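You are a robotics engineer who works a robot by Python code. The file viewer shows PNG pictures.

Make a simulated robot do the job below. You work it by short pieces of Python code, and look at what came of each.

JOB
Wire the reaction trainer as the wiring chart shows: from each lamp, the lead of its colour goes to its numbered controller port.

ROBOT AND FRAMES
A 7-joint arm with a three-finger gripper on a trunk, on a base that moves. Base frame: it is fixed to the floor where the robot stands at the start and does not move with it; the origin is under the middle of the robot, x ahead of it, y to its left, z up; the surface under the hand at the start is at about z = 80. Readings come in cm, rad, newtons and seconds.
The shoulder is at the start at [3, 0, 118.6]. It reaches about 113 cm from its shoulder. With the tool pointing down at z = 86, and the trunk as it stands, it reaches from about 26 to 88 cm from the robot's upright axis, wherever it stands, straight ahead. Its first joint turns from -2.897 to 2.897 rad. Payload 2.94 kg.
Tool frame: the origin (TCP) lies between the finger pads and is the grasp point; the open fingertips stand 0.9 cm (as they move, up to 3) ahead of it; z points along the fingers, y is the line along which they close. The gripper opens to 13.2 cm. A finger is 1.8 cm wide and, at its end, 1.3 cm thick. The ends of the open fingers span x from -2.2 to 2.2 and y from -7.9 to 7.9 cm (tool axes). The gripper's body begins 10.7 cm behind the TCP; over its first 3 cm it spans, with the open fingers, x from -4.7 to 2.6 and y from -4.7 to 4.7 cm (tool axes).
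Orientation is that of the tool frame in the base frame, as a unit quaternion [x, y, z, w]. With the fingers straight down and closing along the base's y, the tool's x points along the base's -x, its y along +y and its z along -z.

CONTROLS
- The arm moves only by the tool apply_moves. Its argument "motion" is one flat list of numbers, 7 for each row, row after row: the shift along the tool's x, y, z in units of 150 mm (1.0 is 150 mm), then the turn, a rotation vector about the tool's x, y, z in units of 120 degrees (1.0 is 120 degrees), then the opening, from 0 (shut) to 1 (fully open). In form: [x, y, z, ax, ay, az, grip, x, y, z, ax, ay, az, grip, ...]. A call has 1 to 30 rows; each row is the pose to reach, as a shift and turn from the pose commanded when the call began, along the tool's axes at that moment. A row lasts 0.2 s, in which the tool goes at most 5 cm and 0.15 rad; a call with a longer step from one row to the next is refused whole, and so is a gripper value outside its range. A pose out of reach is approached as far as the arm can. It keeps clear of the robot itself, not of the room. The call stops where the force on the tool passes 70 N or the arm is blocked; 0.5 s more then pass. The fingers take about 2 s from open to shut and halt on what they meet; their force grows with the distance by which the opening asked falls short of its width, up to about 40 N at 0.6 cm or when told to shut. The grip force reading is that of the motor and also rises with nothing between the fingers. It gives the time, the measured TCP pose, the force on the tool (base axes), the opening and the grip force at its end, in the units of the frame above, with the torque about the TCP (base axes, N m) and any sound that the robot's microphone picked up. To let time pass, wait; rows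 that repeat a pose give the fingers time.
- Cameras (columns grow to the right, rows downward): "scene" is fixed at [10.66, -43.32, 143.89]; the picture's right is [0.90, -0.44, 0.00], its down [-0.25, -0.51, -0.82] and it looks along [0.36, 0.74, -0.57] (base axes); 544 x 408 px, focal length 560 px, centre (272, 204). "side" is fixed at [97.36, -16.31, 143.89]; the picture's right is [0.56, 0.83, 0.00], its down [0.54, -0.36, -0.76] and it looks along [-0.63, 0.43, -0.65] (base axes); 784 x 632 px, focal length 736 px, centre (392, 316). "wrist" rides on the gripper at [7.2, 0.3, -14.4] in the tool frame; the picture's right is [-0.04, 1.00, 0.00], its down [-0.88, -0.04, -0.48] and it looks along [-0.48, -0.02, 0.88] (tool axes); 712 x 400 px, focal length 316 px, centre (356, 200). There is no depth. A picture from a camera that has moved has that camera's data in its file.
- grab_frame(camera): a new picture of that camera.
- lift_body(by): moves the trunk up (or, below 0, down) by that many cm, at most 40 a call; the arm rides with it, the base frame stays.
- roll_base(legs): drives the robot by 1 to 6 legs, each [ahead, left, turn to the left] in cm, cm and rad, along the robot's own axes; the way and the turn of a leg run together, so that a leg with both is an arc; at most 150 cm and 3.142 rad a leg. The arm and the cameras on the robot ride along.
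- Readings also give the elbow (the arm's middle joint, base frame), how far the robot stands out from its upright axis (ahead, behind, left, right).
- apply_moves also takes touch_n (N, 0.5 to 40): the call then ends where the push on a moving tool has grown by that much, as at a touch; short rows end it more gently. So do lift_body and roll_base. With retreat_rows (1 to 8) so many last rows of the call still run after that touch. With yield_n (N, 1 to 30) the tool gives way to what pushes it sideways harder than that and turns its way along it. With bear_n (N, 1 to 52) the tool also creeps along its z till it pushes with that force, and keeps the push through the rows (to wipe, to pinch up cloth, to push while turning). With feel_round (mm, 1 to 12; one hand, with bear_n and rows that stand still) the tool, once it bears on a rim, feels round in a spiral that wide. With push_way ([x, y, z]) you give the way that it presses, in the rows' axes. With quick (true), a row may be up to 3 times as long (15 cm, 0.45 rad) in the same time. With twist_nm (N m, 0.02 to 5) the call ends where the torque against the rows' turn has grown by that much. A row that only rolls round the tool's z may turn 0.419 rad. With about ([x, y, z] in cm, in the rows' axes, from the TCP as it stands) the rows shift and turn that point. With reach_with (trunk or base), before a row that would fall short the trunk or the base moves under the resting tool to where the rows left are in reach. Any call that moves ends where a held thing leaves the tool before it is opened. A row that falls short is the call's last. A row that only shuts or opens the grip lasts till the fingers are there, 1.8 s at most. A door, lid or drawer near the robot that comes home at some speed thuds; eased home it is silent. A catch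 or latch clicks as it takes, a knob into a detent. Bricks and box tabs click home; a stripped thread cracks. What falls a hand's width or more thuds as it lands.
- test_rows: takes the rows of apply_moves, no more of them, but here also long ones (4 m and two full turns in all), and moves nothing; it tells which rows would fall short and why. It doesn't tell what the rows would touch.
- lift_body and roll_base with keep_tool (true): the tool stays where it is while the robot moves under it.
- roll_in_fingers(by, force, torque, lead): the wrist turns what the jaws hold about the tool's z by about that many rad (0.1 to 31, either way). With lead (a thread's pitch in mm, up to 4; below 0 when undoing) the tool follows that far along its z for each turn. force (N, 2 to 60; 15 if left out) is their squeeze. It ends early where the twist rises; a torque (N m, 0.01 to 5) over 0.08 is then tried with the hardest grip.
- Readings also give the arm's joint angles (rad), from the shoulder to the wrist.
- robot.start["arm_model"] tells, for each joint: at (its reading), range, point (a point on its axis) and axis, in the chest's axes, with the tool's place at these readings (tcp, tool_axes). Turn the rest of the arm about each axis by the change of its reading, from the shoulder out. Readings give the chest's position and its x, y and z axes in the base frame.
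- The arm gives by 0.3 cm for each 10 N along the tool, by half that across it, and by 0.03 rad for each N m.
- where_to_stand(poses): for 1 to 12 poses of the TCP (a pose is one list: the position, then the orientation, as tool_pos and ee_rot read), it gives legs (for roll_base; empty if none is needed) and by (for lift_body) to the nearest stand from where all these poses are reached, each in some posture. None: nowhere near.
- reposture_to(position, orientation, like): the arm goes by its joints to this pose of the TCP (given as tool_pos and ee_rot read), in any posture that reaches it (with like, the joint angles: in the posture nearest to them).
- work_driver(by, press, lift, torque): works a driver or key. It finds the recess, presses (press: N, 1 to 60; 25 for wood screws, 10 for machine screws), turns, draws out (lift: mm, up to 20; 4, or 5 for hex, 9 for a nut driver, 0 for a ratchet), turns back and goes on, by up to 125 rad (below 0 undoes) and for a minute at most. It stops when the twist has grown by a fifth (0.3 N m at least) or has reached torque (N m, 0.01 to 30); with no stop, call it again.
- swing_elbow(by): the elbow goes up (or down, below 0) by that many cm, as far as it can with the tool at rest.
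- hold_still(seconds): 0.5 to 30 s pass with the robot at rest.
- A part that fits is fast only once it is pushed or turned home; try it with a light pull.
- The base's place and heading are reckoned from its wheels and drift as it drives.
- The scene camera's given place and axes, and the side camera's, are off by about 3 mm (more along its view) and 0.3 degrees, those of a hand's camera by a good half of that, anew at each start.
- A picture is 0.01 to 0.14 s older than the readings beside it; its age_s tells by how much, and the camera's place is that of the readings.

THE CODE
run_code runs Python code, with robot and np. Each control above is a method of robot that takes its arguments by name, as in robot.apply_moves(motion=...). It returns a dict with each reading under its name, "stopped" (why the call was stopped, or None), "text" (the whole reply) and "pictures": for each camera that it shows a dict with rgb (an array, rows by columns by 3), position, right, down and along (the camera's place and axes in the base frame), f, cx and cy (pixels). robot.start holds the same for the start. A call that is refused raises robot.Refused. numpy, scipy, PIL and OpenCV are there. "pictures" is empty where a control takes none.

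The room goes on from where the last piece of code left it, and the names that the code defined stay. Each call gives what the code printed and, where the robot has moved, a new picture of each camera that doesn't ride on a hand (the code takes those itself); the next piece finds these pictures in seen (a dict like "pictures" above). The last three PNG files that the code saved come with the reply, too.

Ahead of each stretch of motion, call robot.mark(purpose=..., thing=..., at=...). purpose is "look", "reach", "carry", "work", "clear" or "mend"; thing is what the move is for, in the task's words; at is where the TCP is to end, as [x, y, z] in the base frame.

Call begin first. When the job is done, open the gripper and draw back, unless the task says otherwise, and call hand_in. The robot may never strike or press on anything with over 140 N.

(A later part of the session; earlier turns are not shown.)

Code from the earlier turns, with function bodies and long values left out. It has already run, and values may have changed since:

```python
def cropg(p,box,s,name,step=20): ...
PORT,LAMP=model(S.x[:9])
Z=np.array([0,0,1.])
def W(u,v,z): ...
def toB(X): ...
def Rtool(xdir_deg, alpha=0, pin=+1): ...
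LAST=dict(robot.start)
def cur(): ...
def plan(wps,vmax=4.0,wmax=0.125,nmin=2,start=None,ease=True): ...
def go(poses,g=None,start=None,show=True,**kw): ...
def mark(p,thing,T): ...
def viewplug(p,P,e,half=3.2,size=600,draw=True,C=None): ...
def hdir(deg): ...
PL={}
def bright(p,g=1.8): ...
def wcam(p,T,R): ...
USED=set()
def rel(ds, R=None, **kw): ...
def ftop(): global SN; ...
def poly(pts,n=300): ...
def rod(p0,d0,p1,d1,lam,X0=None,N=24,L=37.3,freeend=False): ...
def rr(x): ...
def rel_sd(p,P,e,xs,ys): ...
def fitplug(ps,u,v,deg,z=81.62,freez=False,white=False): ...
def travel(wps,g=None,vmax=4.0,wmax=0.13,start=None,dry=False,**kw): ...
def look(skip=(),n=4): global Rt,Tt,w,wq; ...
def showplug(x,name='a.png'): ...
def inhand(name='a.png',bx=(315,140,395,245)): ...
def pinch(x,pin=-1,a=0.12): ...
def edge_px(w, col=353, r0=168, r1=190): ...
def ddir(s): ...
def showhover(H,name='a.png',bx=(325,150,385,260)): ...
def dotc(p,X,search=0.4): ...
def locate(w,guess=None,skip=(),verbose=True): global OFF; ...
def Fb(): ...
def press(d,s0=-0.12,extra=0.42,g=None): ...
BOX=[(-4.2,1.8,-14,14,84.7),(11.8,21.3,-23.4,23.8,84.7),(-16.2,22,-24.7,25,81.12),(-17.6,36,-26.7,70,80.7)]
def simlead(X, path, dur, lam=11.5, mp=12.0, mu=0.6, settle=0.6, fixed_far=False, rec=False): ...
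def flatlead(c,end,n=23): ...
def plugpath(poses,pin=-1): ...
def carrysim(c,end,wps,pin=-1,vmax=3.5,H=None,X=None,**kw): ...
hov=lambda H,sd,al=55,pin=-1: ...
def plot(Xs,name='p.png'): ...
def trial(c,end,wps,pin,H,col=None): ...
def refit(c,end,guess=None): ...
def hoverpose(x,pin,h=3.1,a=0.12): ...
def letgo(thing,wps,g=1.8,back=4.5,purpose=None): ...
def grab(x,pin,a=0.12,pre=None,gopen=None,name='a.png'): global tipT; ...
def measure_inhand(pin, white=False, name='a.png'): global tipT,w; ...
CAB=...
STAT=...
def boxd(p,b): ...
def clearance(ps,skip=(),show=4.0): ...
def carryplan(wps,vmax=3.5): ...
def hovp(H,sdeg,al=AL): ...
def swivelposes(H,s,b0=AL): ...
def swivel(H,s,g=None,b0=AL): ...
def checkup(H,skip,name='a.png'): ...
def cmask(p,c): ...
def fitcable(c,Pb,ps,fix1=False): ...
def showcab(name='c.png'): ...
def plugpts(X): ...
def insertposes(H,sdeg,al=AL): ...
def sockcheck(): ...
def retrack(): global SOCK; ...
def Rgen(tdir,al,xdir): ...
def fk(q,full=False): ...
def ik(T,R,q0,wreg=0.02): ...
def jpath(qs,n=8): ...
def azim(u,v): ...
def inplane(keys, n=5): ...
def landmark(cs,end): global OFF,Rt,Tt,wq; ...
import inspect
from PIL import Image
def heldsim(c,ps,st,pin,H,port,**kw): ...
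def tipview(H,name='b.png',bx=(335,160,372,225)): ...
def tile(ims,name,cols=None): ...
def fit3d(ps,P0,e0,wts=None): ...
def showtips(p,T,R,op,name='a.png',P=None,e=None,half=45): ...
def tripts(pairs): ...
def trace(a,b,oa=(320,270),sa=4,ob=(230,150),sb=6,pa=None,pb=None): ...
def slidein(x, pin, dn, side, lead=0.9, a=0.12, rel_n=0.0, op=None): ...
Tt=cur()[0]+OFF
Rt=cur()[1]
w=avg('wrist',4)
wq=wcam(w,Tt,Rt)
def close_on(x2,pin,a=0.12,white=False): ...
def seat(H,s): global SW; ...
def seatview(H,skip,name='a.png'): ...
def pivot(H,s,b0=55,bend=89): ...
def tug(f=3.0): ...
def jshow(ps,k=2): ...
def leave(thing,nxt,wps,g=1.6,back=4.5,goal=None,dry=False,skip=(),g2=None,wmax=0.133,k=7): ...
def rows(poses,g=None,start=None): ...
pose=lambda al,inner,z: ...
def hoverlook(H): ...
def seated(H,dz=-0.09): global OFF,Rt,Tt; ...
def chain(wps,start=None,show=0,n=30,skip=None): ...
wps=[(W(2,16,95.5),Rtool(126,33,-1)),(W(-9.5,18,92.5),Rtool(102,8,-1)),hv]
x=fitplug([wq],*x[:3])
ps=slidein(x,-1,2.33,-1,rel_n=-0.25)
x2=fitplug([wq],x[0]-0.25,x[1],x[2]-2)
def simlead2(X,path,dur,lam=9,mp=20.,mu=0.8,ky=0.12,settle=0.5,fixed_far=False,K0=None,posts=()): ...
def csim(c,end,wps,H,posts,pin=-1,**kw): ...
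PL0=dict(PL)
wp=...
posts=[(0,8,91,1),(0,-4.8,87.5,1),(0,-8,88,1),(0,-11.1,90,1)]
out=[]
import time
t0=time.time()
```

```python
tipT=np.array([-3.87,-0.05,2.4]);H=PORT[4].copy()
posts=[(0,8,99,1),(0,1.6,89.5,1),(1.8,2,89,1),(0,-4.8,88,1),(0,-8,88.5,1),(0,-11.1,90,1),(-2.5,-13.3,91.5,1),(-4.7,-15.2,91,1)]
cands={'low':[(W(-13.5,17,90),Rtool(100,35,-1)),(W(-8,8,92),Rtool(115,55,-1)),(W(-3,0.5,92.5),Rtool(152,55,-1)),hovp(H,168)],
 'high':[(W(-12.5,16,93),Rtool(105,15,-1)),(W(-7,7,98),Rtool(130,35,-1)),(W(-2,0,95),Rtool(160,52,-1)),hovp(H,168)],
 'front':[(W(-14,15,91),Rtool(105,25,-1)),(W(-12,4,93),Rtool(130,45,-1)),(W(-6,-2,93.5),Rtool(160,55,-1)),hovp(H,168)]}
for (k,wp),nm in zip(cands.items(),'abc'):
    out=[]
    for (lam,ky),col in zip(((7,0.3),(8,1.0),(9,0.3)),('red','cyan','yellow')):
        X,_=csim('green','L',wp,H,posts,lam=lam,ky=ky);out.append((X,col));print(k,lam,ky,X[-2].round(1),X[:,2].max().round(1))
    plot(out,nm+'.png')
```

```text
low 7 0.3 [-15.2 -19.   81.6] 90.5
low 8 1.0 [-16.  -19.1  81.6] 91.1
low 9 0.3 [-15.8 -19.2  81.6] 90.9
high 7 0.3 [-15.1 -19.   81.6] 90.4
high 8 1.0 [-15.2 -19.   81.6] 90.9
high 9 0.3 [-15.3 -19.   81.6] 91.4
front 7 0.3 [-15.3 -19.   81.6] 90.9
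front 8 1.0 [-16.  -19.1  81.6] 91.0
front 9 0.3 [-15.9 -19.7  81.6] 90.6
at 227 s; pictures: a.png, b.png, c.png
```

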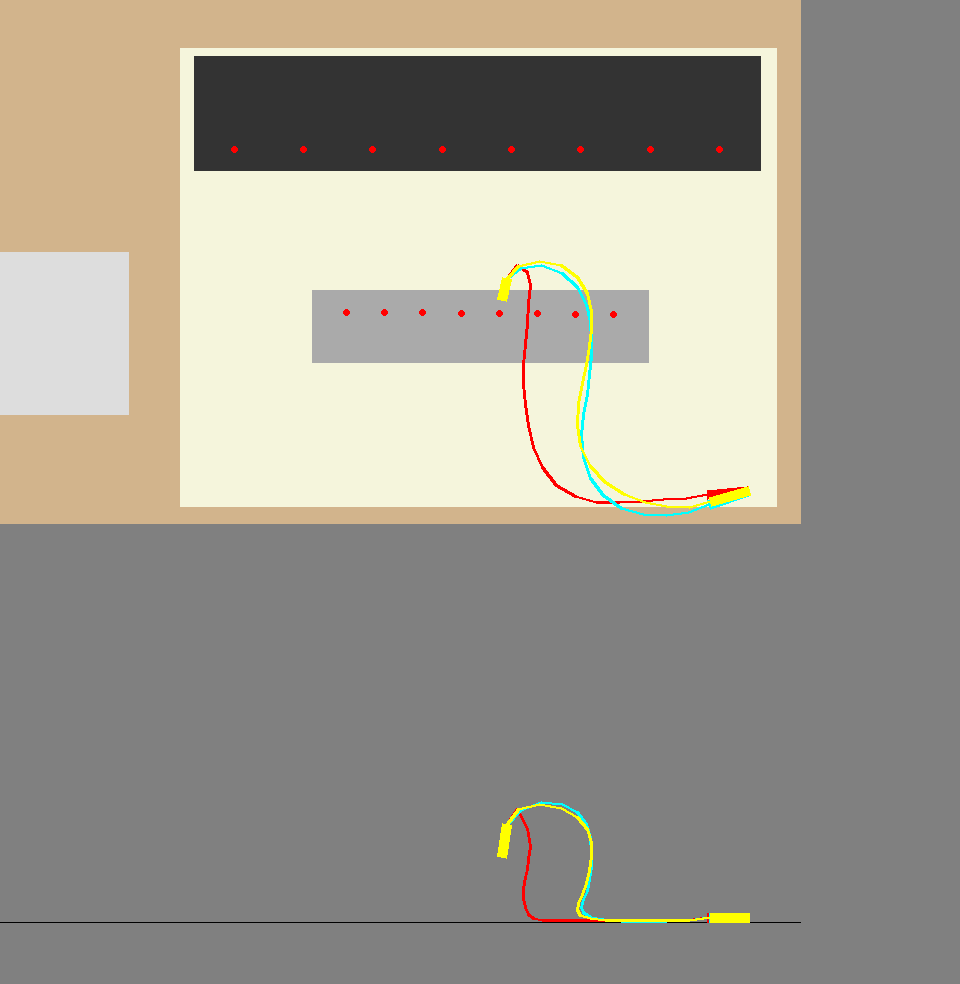

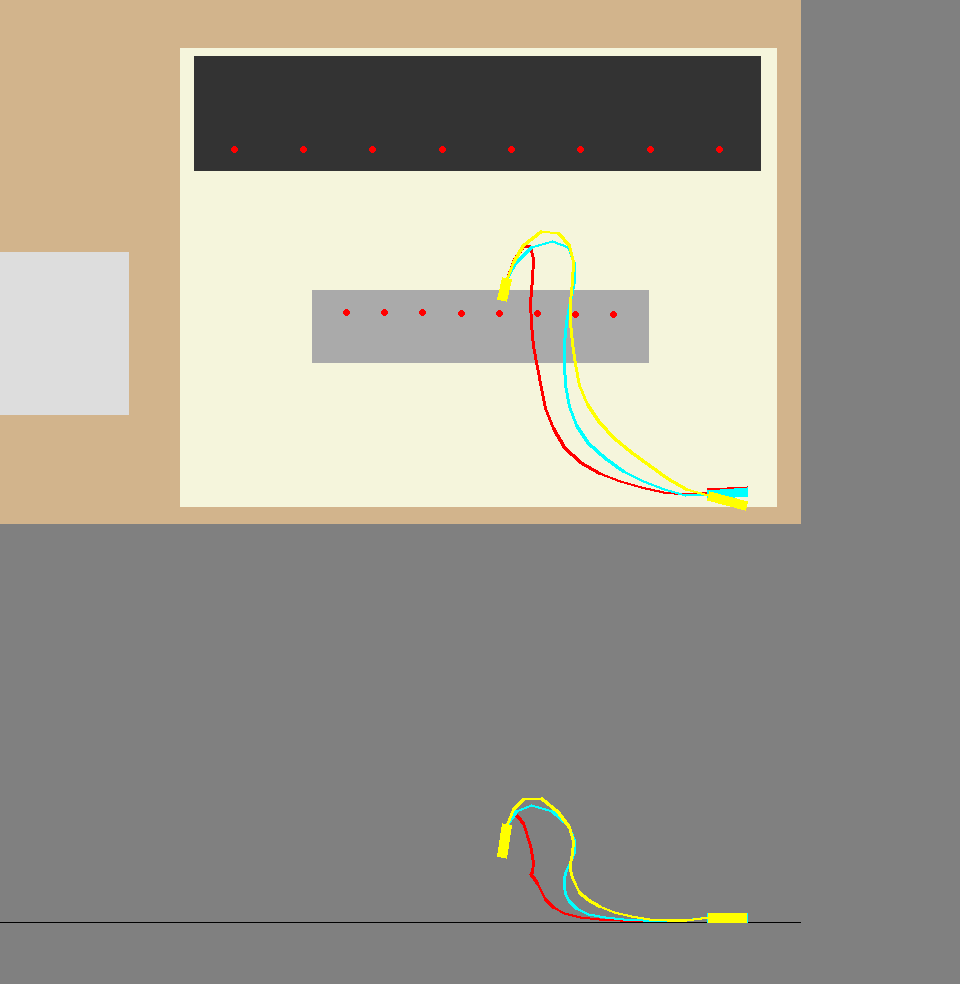

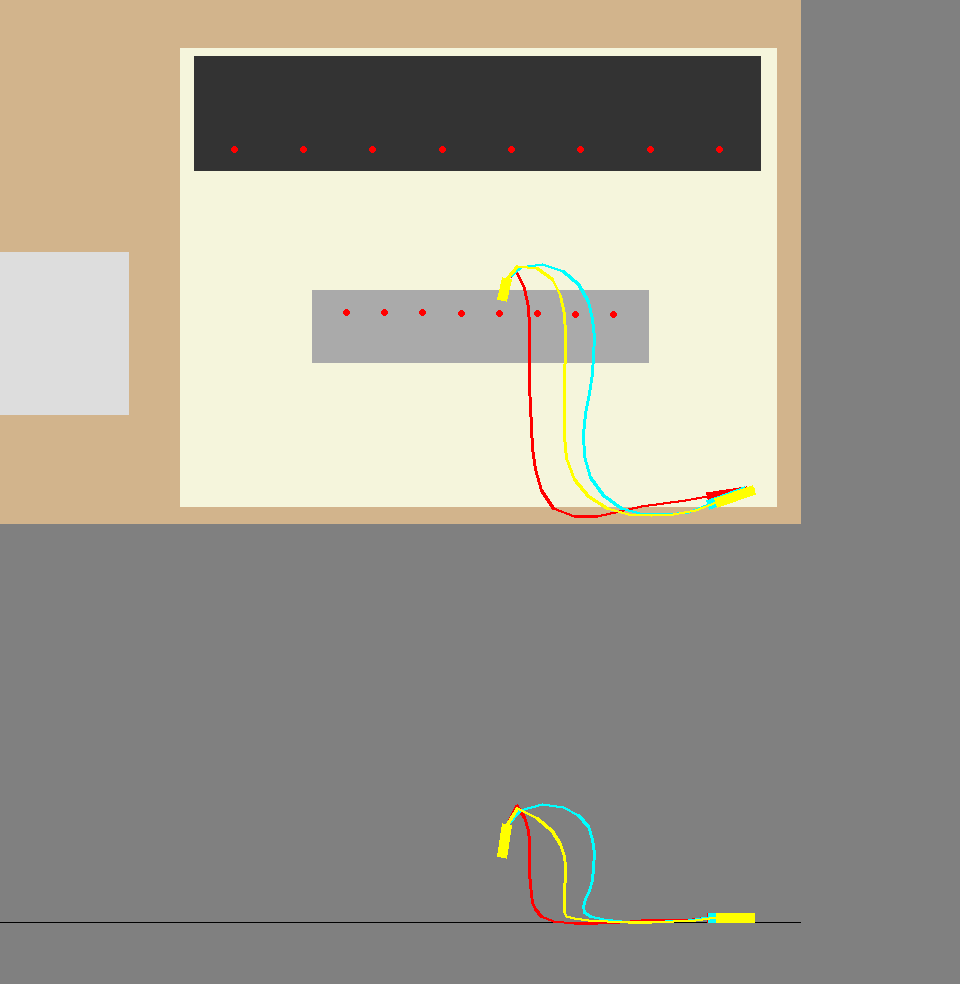

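```python
for sd in(165,170,175):
    print(sd,end=' ');clearance(insertposes(H,sd),show=1.5)
    wp=[(W(-12.5,16,92.5),Rtool(103,18,-1)),(W(-7.5,7,97),Rtool(127,38,-1)),(W(-2.2,0,95),Rtool(sd-10,53,-1))]
    ps,st_=carryplan(wp+[hovp(H,sd)]);print(robot.test_rows(motion=rows(ps+insertposes(H,sd)[1:],start=st_))['text'])
sdeg=170;s_=hdir(sdeg);y_=np.cross(Z,s_);hp=hovp(H,sdeg);hp=(hp[0]+Z*0.75,hp[1])
wp=[(W(-12.5,16,92.5),Rtool(103,18,-1)),(W(-7.5,7,97),Rtool(127,38,-1)),(W(-2.0,-0.2,95),Rtool(sdeg-9,53,-1))]
ps,st_=carryplan(wp+[hp]);st_=(st_[0]-Z*0.03*Fb()[2],st_[1]);ps=ps[:-1]+[((ps[-2][0]+3*ps[-1][0])/4,ps[-1][1]),ps[-1]];clearance(ps);jshow(ps,4)
t=robot.test_rows(motion=rows(ps+insertposes(H,sdeg)[1:],start=st_))['text'];print(len(ps),t)
if t.startswith('every'):
    mark('carry',"green lead's plug to port 5",hp[0]);r=go(ps,start=st_);hoverlook(H)
```

```text
165 {'pink': (1.1, 'fing2', 1.0), 'purple': (-0.2, 'fing', 5.0), 'panel': (0.3, 'fing', 5.0), 'p6': (0.7, 'fing', 0.0), 'p4': (0.5, 'thumb2', 5.0)}
every row is in reach
170 {'pink': (1.0, 'fing2', 1.0), 'purple': (-0.2, 'fing', 5.0), 'panel': (0.3, 'fing', 5.0), 'p6': (0.6, 'fing2', 1.0), 'p4': (0.5, 'thumb2', 2.0)}
every row is in reach
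175 {'pink': (0.9, 'fing2', 1.0), 'purple': (-0.1, 'fing', 5.0), 'panel': (0.3, 'fing', 5.0), 'p6': (0.5, 'fing2', 1.0), 'p4': (0.5, 'thumb2', 1.5)}
every row is in reach
{'pink': (1.4, 'fing', 17.0), 'purple': (1.1, 'thumb2', 16.0), 'orange': (3.6, 'fing', 17.0), 'panel': (2.7, 'fing', 17.0), 'p6': (1.0, 'fing', 17.0), 'p7': (3.8, 'fing2', 17.0), 'p4': (2.0, 'thumb2', 17.0)}
[-15.1  18.9  85.3] [-0.9   0.11  0.97  1.63  0.01  0.43 -1.1 ]
[-12.4  15.9  92.6] [-0.99  0.07  0.9   1.59 -0.45  0.74 -0.86]
[-7.8  7.5 97. ] [-0.95 -0.07  0.99  1.67 -1.    0.79 -0.83]
[-3.8  1.5 96. ] [-0.79 -0.35  1.34  1.68 -1.81  0.63 -0.6 ]
[ 0.4 -1.7 91.2] [-0.54 -0.42  1.66  1.49 -2.65  0.57 -0.23]
[ 0.5 -1.8 90.9] [-0.54 -0.41  1.66  1.48 -2.66  0.58 -0.23]
18 every row is in reach
t 230.6 TCP(b) [ 0.368 -1.633 90.31 ] F(b) [-1.474  0.622 -0.5  ] M [0.03, -0.02, 0.0] open 1.0 gf 25.8 q [-0.545, -0.265, 1.524, 1.567, -2.709, 0.663, -0.155] stop None
    joints allow a turn about the tool's z of: [3.142, -2.967]
loc ['p1', 'p3', 'l1', 'l2', 'l3'] dx [-0.205 -0.043 -0.173  0.001 -0.001  0.003] res 0.24 TCP [ 0.338 -1.822 90.477] off(b) [-0.031 -0.189  0.167]
tip-hole [-0.22, 0.07, 1.22]
at 231 s; pictures: scene, side, a.png, w.png
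```

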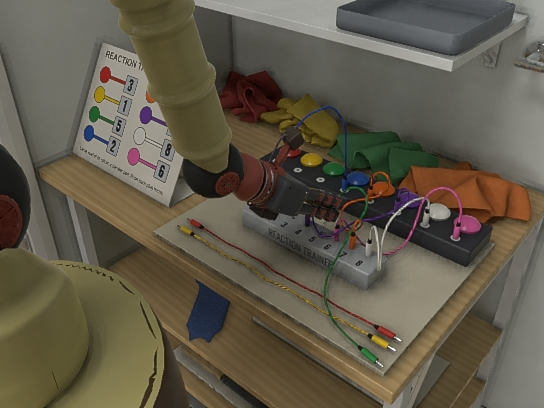

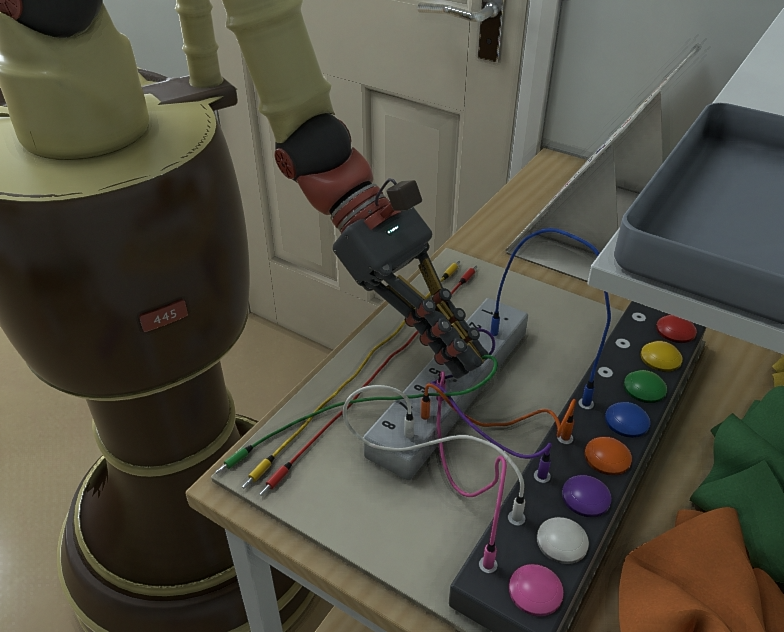

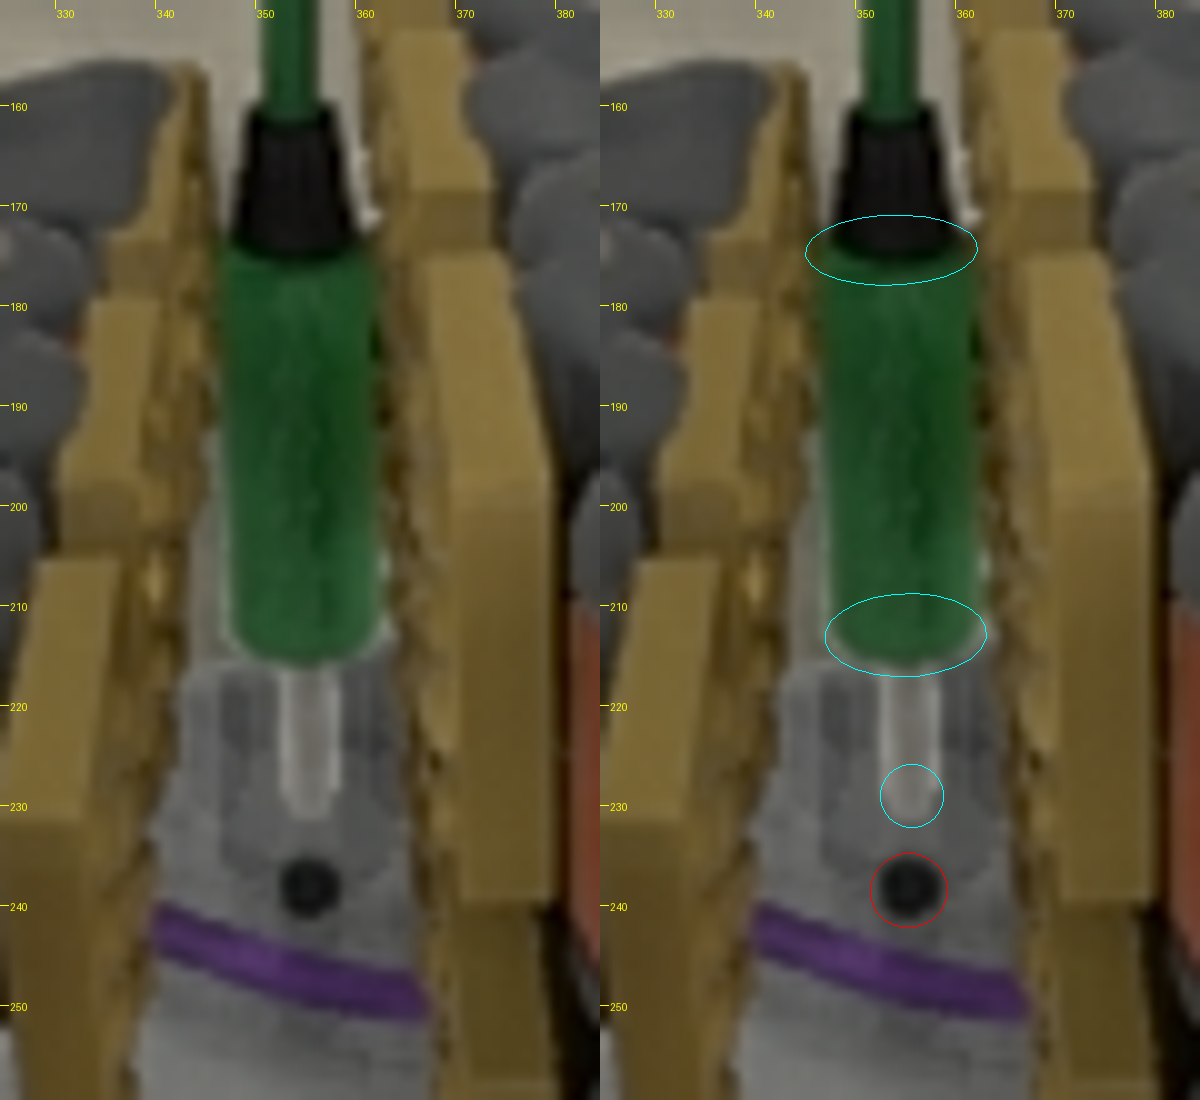

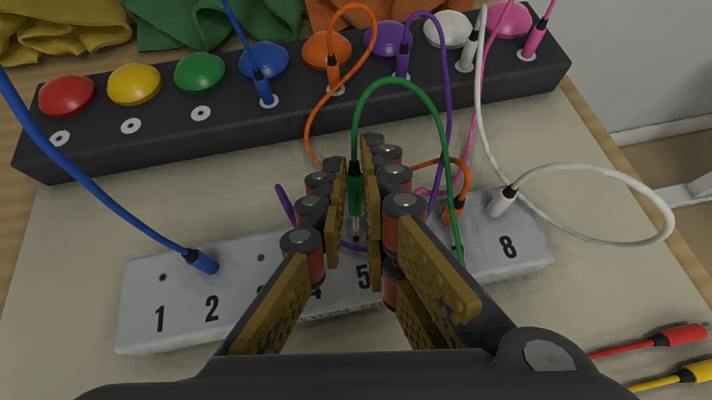

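```python
tipT=np.array([-3.84,-0.055,2.4])
mark('work',"green lead's plug into port 5",insertposes(H,sdeg)[-1][0])
r=seat(H-s_*0.04-Z*0.08,s_);seatview(H,['p5'])
```

```text
t 232.0 TCP(b) [ 0.025 -1.521 88.94 ] F(b) [ 2.158 -0.802  2.4  ] M [-0.03, -0.07, 0.0] open 1.0 gf 26.0 q [-0.552, -0.239, 1.546, 1.541, -2.714, 0.688, -0.141] stop None
    joints allow a turn about the tool's z of: [3.142, -2.967]
loc ['p1', 'p3', 'l1', 'l2', 'l3'] dx [ 0.07   0.058  0.031  0.002 -0.002  0.002] res 0.19 TCP [ 0.081 -1.683 89.139] off(b) [ 0.056 -0.162  0.199]
tip-hole [0.02, -0.03, -0.09]
at 232 s; pictures: scene, side, a.png
```

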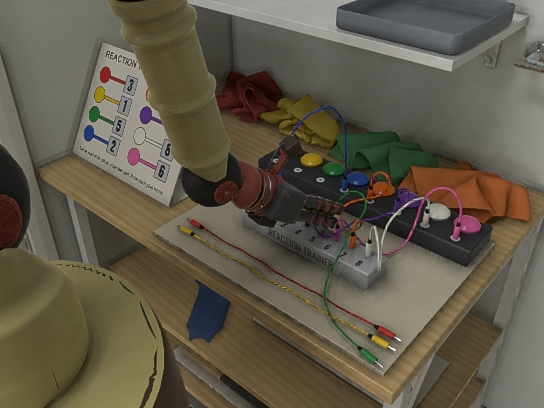

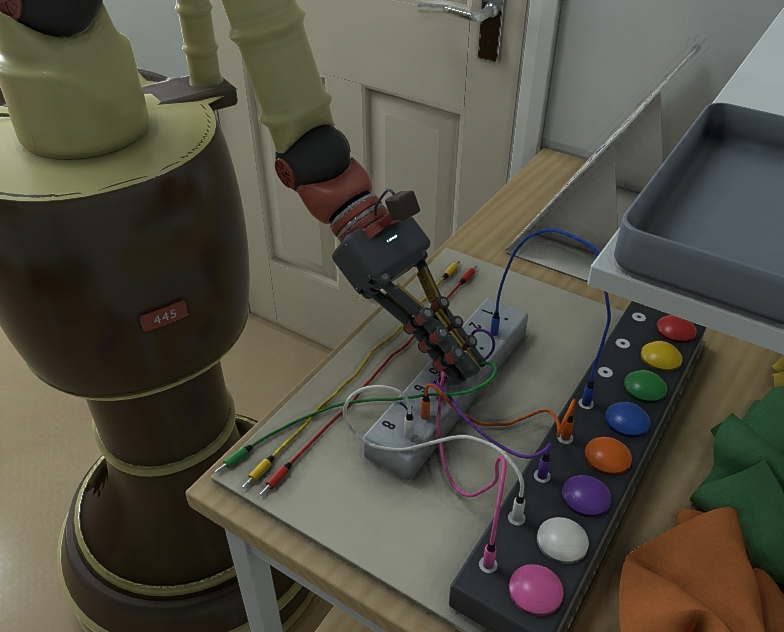

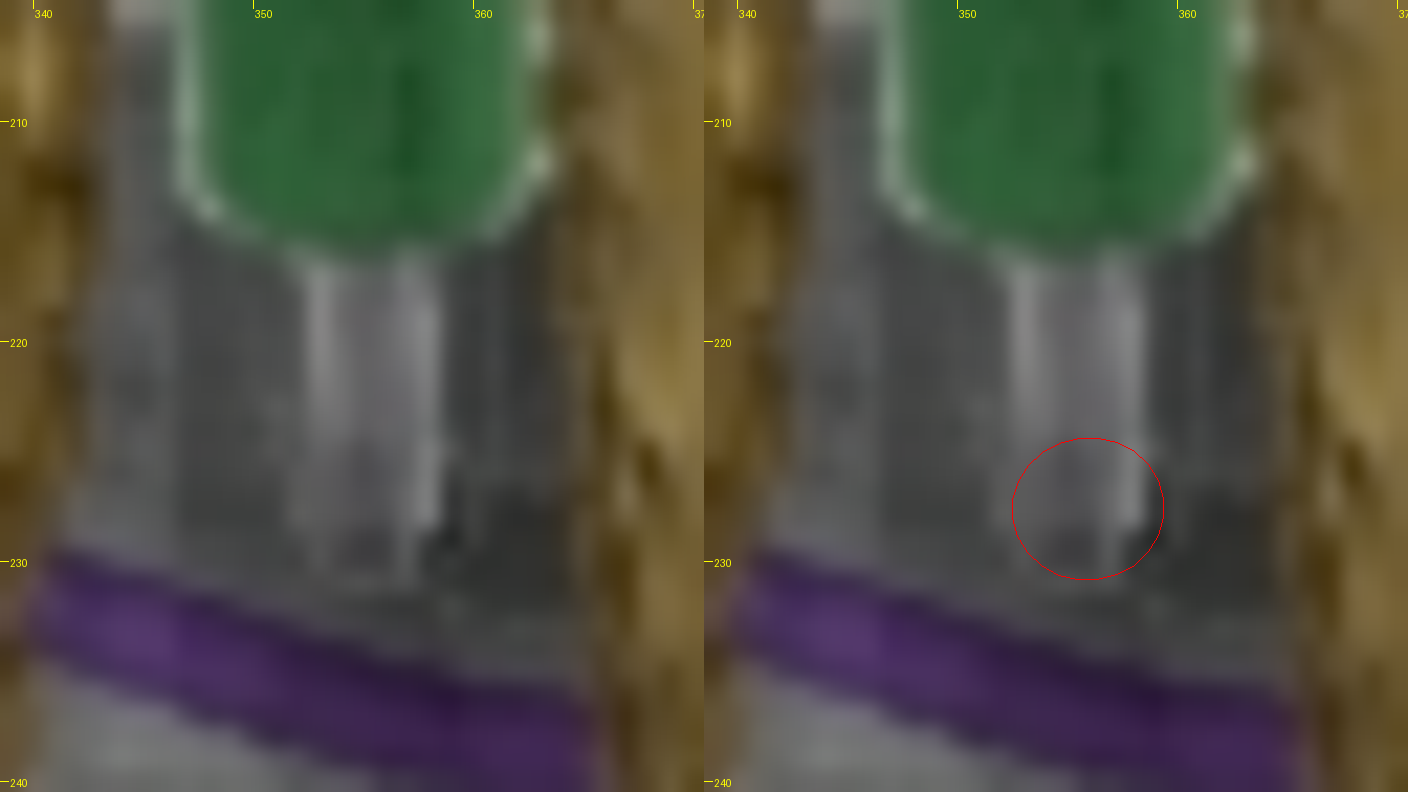

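```python
r=rel([-s_*0.09-Z*0.04+y_*0.03,-s_*0.11-Z*0.13+y_*0.04,-s_*0.1-Z*0.19+y_*0.04],touch_n=8);seatview(H,['p5'])
```

```text
t 232.9 TCP(b) [ 0.162 -1.557 88.88 ] F(b) [0.399 1.46  4.4  ] M [0.05, 0.01, 0.04] open 1.0 gf 25.9 q [-0.546, -0.232, 1.552, 1.532, -2.724, 0.693, -0.136] stop None
    joints allow a turn about the tool's z of: [3.142, -2.967]
loc ['p1', 'p3', 'l1', 'l2', 'l3'] dx [ 0.015 -0.033 -0.083  0.002 -0.001  0.005] res 0.18 TCP [ 0.219 -1.755 88.995] off(b) [ 0.057 -0.198  0.115]
tip-hole [-0.15, 0.01, -0.24]
at 233 s; pictures: scene, side, a.png
```

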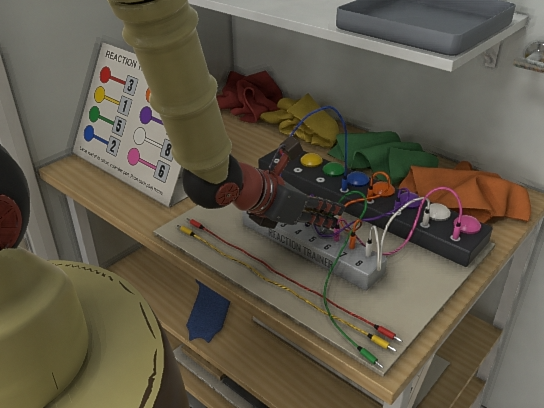

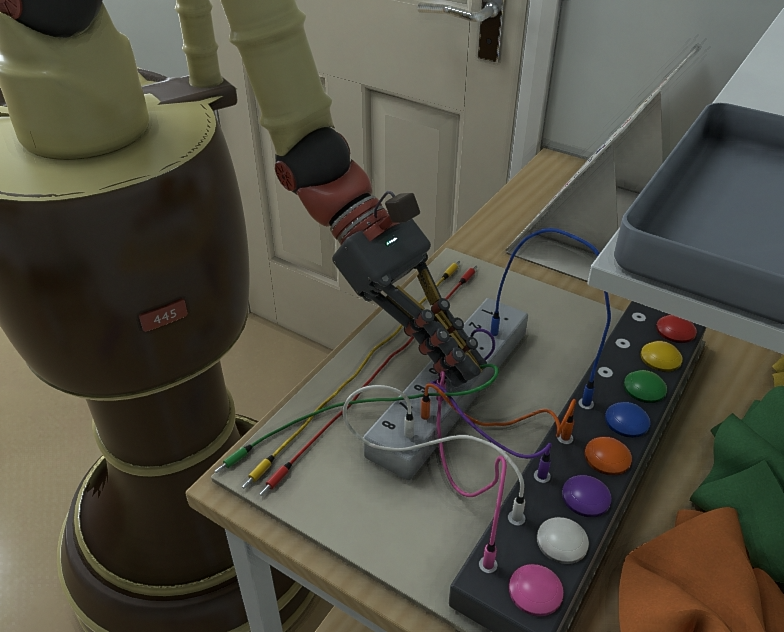

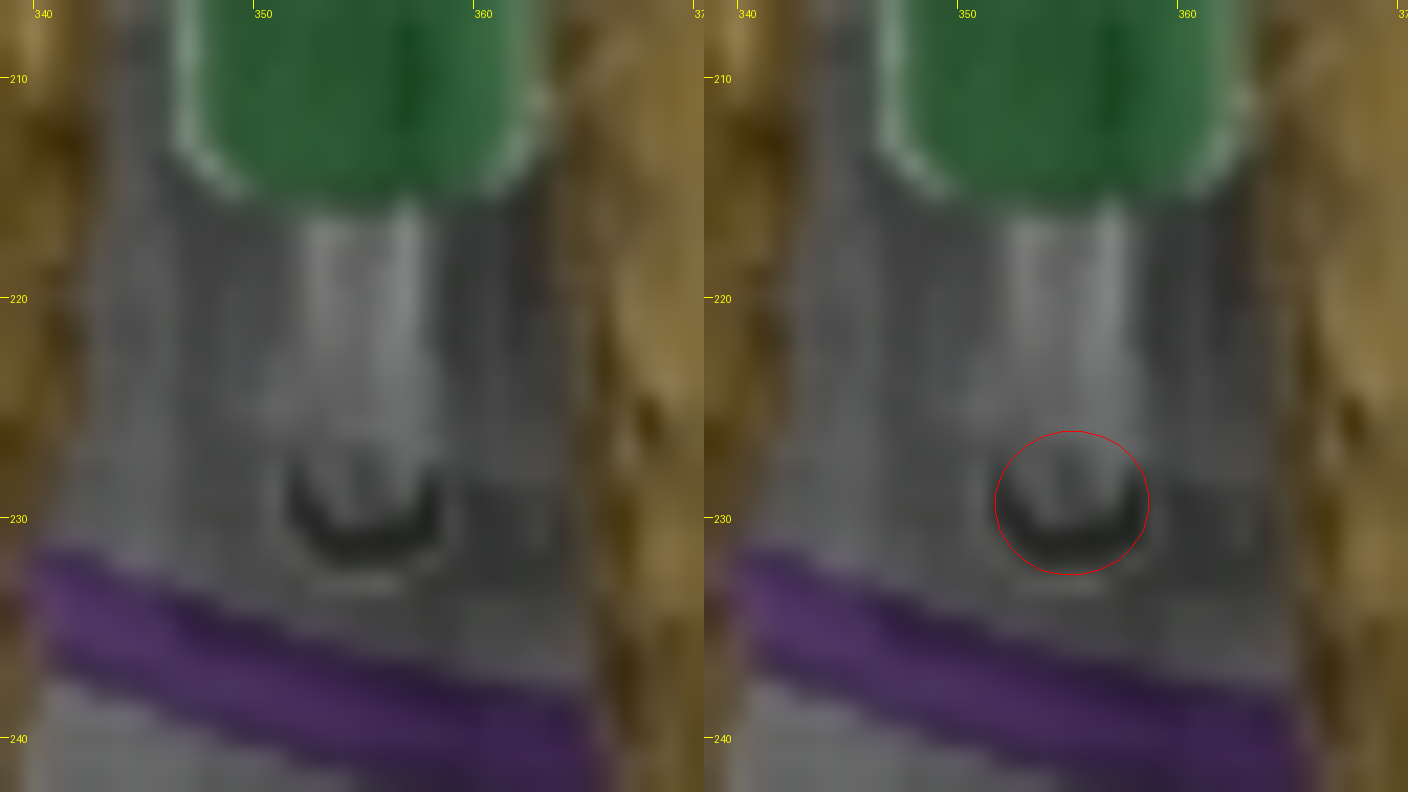

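```python
r=pivot(H-Z*0.06,s_);d=checkup(H,['p5'])
```

```text
t 235.2 TCP(b) [-1.602 -1.236 88.91 ] F(b) [ 3.051 -0.744  3.5  ] M [0.02, -0.19, 0.01] open 0.95 gf 27.1 q [-0.571, -0.265, 1.56, 1.585, -2.705, 0.728, -0.131] stop None
    joints allow a turn about the tool's z of: [3.142, -2.967]
loc ['p1', 'p3', 'l1', 'l2', 'l3'] dx [-0.083  0.009  0.017  0.002 -0.001  0.004] res 0.15 TCP [-1.618 -1.394 89.043] off(b) [-0.016 -0.157  0.133]
pivot-hole s,y,z -0.19 0.02 2.56 home z 1.96
at 235 s; pictures: scene, side, a.png
```

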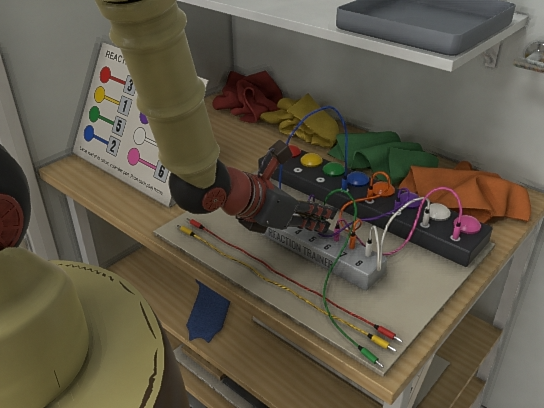

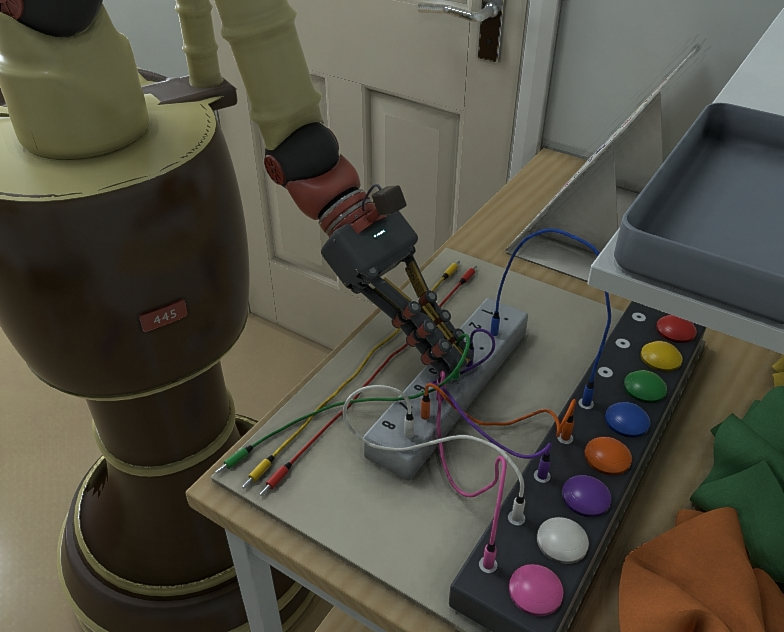

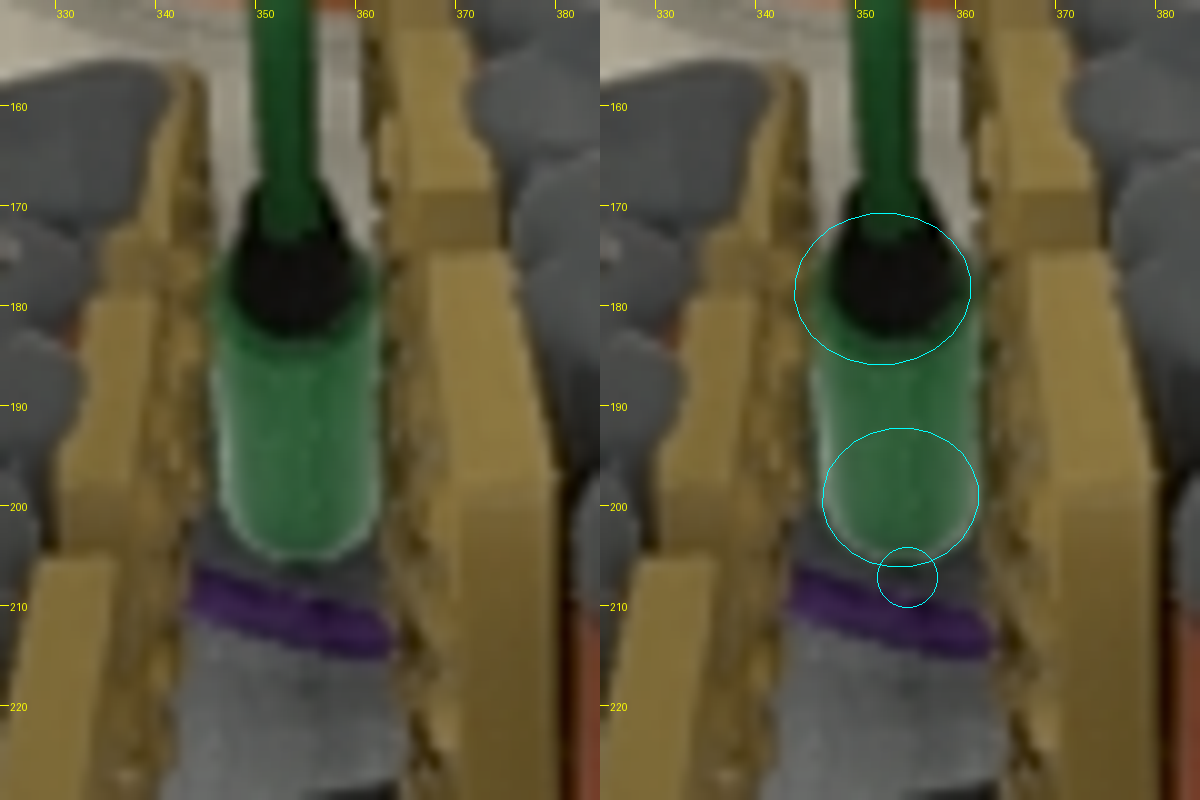

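```python
ok=press(d,s0=-0.15,extra=0.48)
if ok: tug(3.0)
look(skip=['p5']);cropg(bright(w,1.3),(330,160,380,225),16,'a.png',10)
```

```text
lat 0.008574414110740912 -0.017720641466934136 dz 0.9148763599701328
t 237.1 TCP(b) [-1.706 -1.225 88.4  ] F(b) [-0.691 -3.182  8.6  ] M [-0.06, -0.18, -0.01] open 0.95 gf 27.0 q [-0.574, -0.166, 1.48, 1.621, -2.723, 0.778, -0.099] stop None
    mean force: [2.31, -1.82, 9.51]
    joints allow a turn about the tool's z of: [3.142, -2.967]
    heard: snap
t 238.4 TCP(b) [-1.697 -1.229 88.41 ] F(b) [ 5.268 -0.377 -4.   ] M [-0.04, -0.17, -0.03] open 0.95 gf 27.2 q [-0.572, -0.173, 1.477, 1.63, -2.724, 0.771, -0.101] stop None
    mean force: [4.83, 0.31, -3.66]
    joints allow a turn about the tool's z of: [3.142, -2.967]
pull -3.66
loc ['p1', 'p3', 'l1', 'l2', 'l3'] dx [ 0.018  0.019 -0.117  0.001 -0.001  0.003] res 0.2 TCP [-1.689 -1.375 88.426] off(b) [ 0.008 -0.146  0.016]
at 238 s; pictures: scene, side, a.png
```

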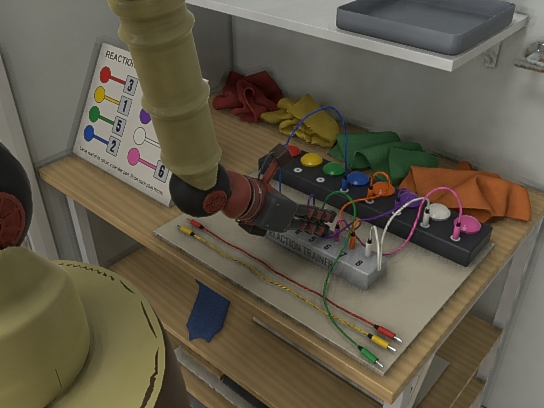

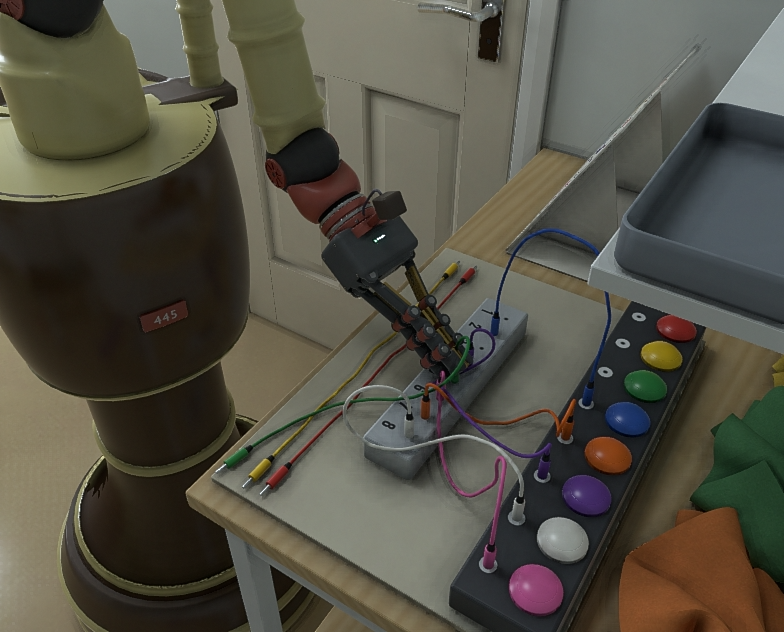

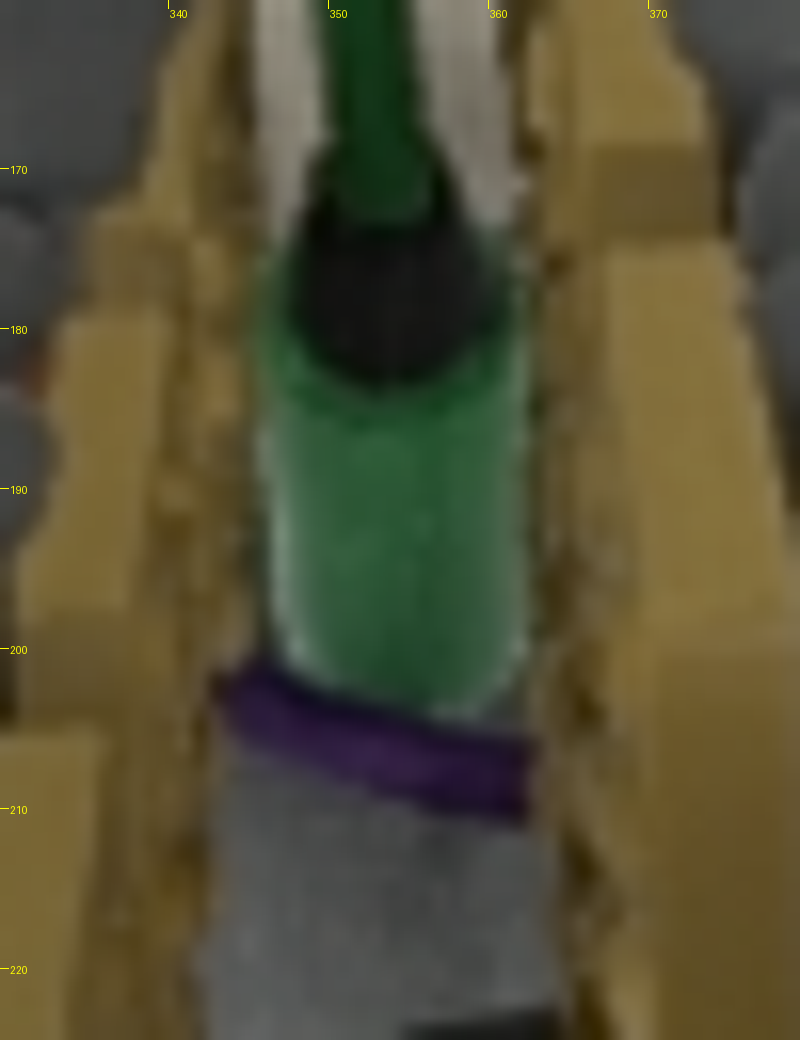

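```python
USED.add('p5');ftop();retrack();STAT['p5']=plugpts(PORT[4])
x=refit('green','R',(-15.2,-19.4,-100));refit('yellow','R');refit('red','R')
tile([viewplug(bright(SN[c],1.3),W(x[0],x[1],81.62),hdir(x[2]),half=6,size=800) for c in('side','scene')],'a.png')
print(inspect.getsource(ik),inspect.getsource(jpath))
q0=np.array(LAST['joint angles']);hv=hoverpose(x,-1)
for seed in([0,0.1,0.9,1.7,-2.8,-0.4,-1.7],[0,-0.2,1.3,1.7,-2.7,-0.4,-1.7],[0,0.4,0.3,2,-2.7,-0.4,-1.7]):
    o=ik(*hv,np.array(seed,float));print(o)
```

```text
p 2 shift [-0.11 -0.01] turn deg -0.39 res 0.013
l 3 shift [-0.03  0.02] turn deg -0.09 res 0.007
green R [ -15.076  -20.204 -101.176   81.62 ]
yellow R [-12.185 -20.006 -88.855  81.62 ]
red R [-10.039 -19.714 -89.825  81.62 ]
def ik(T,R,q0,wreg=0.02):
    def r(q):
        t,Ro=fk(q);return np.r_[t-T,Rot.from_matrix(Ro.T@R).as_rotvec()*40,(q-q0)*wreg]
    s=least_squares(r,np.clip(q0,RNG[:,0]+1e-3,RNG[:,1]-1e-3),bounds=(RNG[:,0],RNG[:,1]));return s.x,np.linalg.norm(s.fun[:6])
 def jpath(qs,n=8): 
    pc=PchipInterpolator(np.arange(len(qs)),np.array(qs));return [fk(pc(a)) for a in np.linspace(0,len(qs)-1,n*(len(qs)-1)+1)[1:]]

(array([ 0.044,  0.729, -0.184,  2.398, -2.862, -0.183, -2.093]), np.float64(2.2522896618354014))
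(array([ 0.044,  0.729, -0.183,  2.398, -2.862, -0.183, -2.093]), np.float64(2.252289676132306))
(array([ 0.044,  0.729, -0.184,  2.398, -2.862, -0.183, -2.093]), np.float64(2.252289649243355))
at 238 s; pictures: a.png
```

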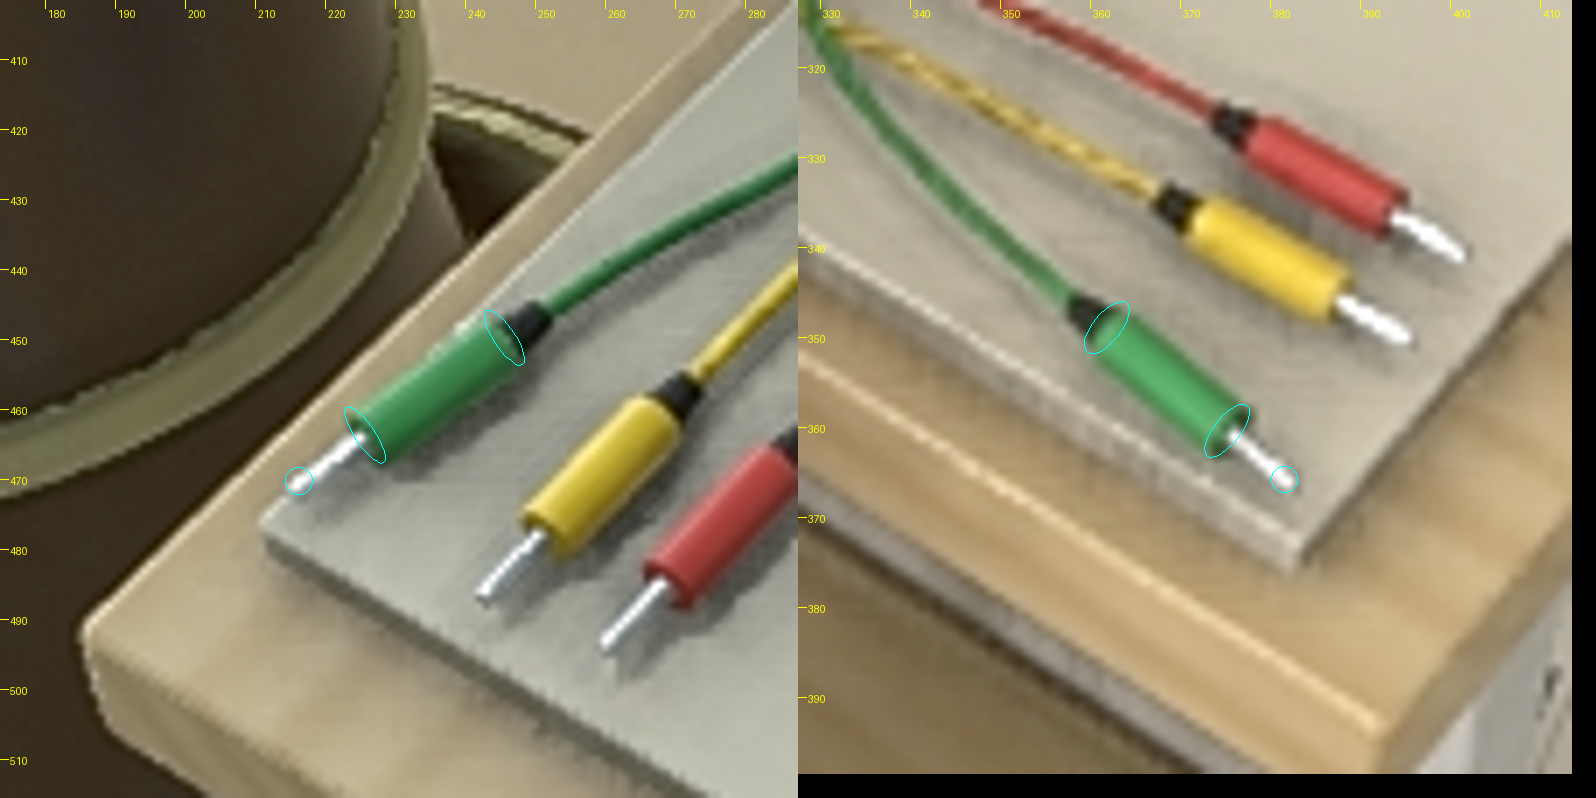

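```python
x=PL['green','R'].copy();hv=hoverpose(x,1);xd=x[2]%360
CAB['green']=poly(np.array([[0,-1.6,88],[0.5,-2.5,90.5],[1.5,-5,90.5],[-1,-7.5,89],[-6,-9,85],[-11,-11,82],[-13.8,-15,81.4],[-15,-19.5,81.6]]),30)
CAB['green']=fitcable('green',CAB['green'],[SN['side'],SN['scene']]);print([tuple(a.round(1).tolist()) for a in CAB['green'][::3]])
wl=[(W(-8.5,-3,94.5),Rgen(148,42,335)),(W(-12.5,-11,94.5),Rgen(125,20,298)),(W(-14.7,-18,91),Rgen(115,3,xd+8)),hv]
ps=leave("green lead's plug","green lead's free plug",wl,g=1.5,dry=True,skip=('p5',));jshow(ps[3:],4)
tipT=np.array([3.92,-0.05,2.4]);H=LAMP[2].copy()
for sd in(130,135,140,145): print(sd,end=' ');clearance(insertposes(H,sd),skip=('green',),show=6)
sdeg=140;hp=hovp(H,sdeg)
wc=[(W(-12.5,-16,93),Rgen(115,8,240)),(W(-5,-7,103),Rgen(120,25,200)),(W(4.5,-1,108.5),Rgen(132,42,162)),(W(11,4.5,108),Rgen(140,53,142)),(W(12.8,9.6,102),Rtool(sdeg,55,1)),(W(13.5,9.3,95),Rtool(sdeg,55,1)),hp]
rest,R=cur();ps=chain([(rest-R[:,2]*4.5,R)]+wl+wc,show=5)
T0=hoverpose(x,1,0);pc=plan([(T0[0]+Z*3,T0[1])]+wc,3.5,0.13,start=T0);clearance(pc,skip=('green',),show=6);print(len(pc))
posts=[tuple(a)+(0.9,) for a in CAB['blue'][::2]]+[(0,1.6,89.5,1),(0,-4.8,88,1),(0,-8,88.5,1),(0,-11.1,90,1),(-2.5,-13.3,91.5,1),(-4.7,-15.2,91,1),(13.5,-2.6,89,1)]
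out=[]
for (lam,ky),col in zip(((7,0.3),(8.5,0.5)),('red','cyan')):
    pp=plugpath([T0]+pc,1);X=np.vstack([pp[0][0],poly(CAB['green'][::-1],23),toB(PORT[4])]);X[1]=pp[0][1]
    X,_=simlead2(X,pp,0.2*len(pc),lam=lam,ky=ky,fixed_far=True,posts=posts);out.append((X,col))
plot(out+[(CAB['blue'],'blue')])
```

```text
[(-0.0, -1.6, 88.0), (1.7, -2.6, 92.0), (1.8, -6.5, 90.6), (-1.1, -7.8, 87.2), (-4.9, -7.9, 84.4), (-9.1, -9.2, 82.9), (-12.3, -12.3, 81.7), (-14.2, -16.4, 81.3), (-15.3, -20.9, 81.6)]
{'green': (2.6, 'fing', 14.0)}
21 every row is in reach
[-2.7 -1.1 89.1] [-0.58 -0.2   1.47  1.66 -2.71  0.77 -0.11]
[-8.4 -2.8 94.5] [-0.69 -0.16  1.04  1.97 -2.01  0.58 -0.49]
[-11.2  -8.2  94.5] [-0.5   0.    0.71  2.1  -1.52  0.38 -0.71]
[-13.6 -13.9  93.8] [-0.25  0.29  0.26  2.27 -0.77  0.25 -1.24]
[-15.  -19.5  88.3] [-0.01  0.51  0.17  2.2  -0.04  0.25 -1.77]
[-15.1 -20.1  87.1] [ 0.01  0.53  0.18  2.18  0.    0.25 -1.79]
130 {'blue': (2.1, 'thumb', 0.0), 'chart': (0.4, 'wrist', 5.0), 'panel': (0.4, 'fing', 5.0), 'l4': (2.0, 'thumb', 1.0)}
135 {'blue': (2.3, 'thumb', 0.0), 'chart': (2.0, 'wrist', 5.0), 'panel': (0.4, 'fing', 5.0), 'l4': (2.2, 'thumb', 1.0)}
140 {'blue': (2.6, 'thumb', 0.0), 'chart': (3.8, 'wrist', 5.0), 'panel': (0.4, 'fing', 5.0), 'l4': (2.4, 'thumb', 1.0)}
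145 {'blue': (2.3, 'body', 0.0), 'chart': (5.6, 'wrist', 5.0), 'panel': (0.4, 'fing', 5.0), 'p2': (5.9, 'body', 5.0), 'l4': (2.5, 'thumb', 1.0)}
41 every row is in reach
[-2.8 -1.1 89.1] [-0.58 -0.2   1.47  1.66 -2.71  0.77 -0.11]
[-9.1 -4.1 94.5] [-0.66 -0.12  0.96  2.   -1.87  0.53 -0.55]
[-12.6 -11.3  94.5] [-0.37  0.16  0.44  2.21 -1.14  0.3  -0.97]
[-14.9 -18.9  89.7] [-0.03  0.47  0.16  2.22 -0.09  0.26 -1.75]
[-10.9 -13.8  95.7] [-0.24  0.26  0.29  2.18 -0.52  0.31 -0.55]
[ -4.3  -6.4 103.6] [-0.54  0.11  0.41  2.   -0.83  0.58  0.55]
[  3.8  -1.5 108.5] [-0.7   0.09  0.56  1.78 -1.12  0.72  1.45]
[ 12.2   7.9 105.4] [-0.86  0.25  0.73  1.47 -1.4   0.85  2.23]
[14.1  8.5 90.2] [-0.85  0.52  0.84  1.26 -1.58  0.85  2.5 ]
{'white': (4.4, 'thumb', 5.5), 'blue': (1.7, 'thumb', 20.5), 'shelf': (3.0, 'fing2', 19.0), 'chart': (4.6, 'wrist', 26.0), 'panel': (2.0, 'fing', 26.0), 'l4': (2.5, 'thumb', 26.0)}
27
at 238 s; pictures: scene, side, p.png
```

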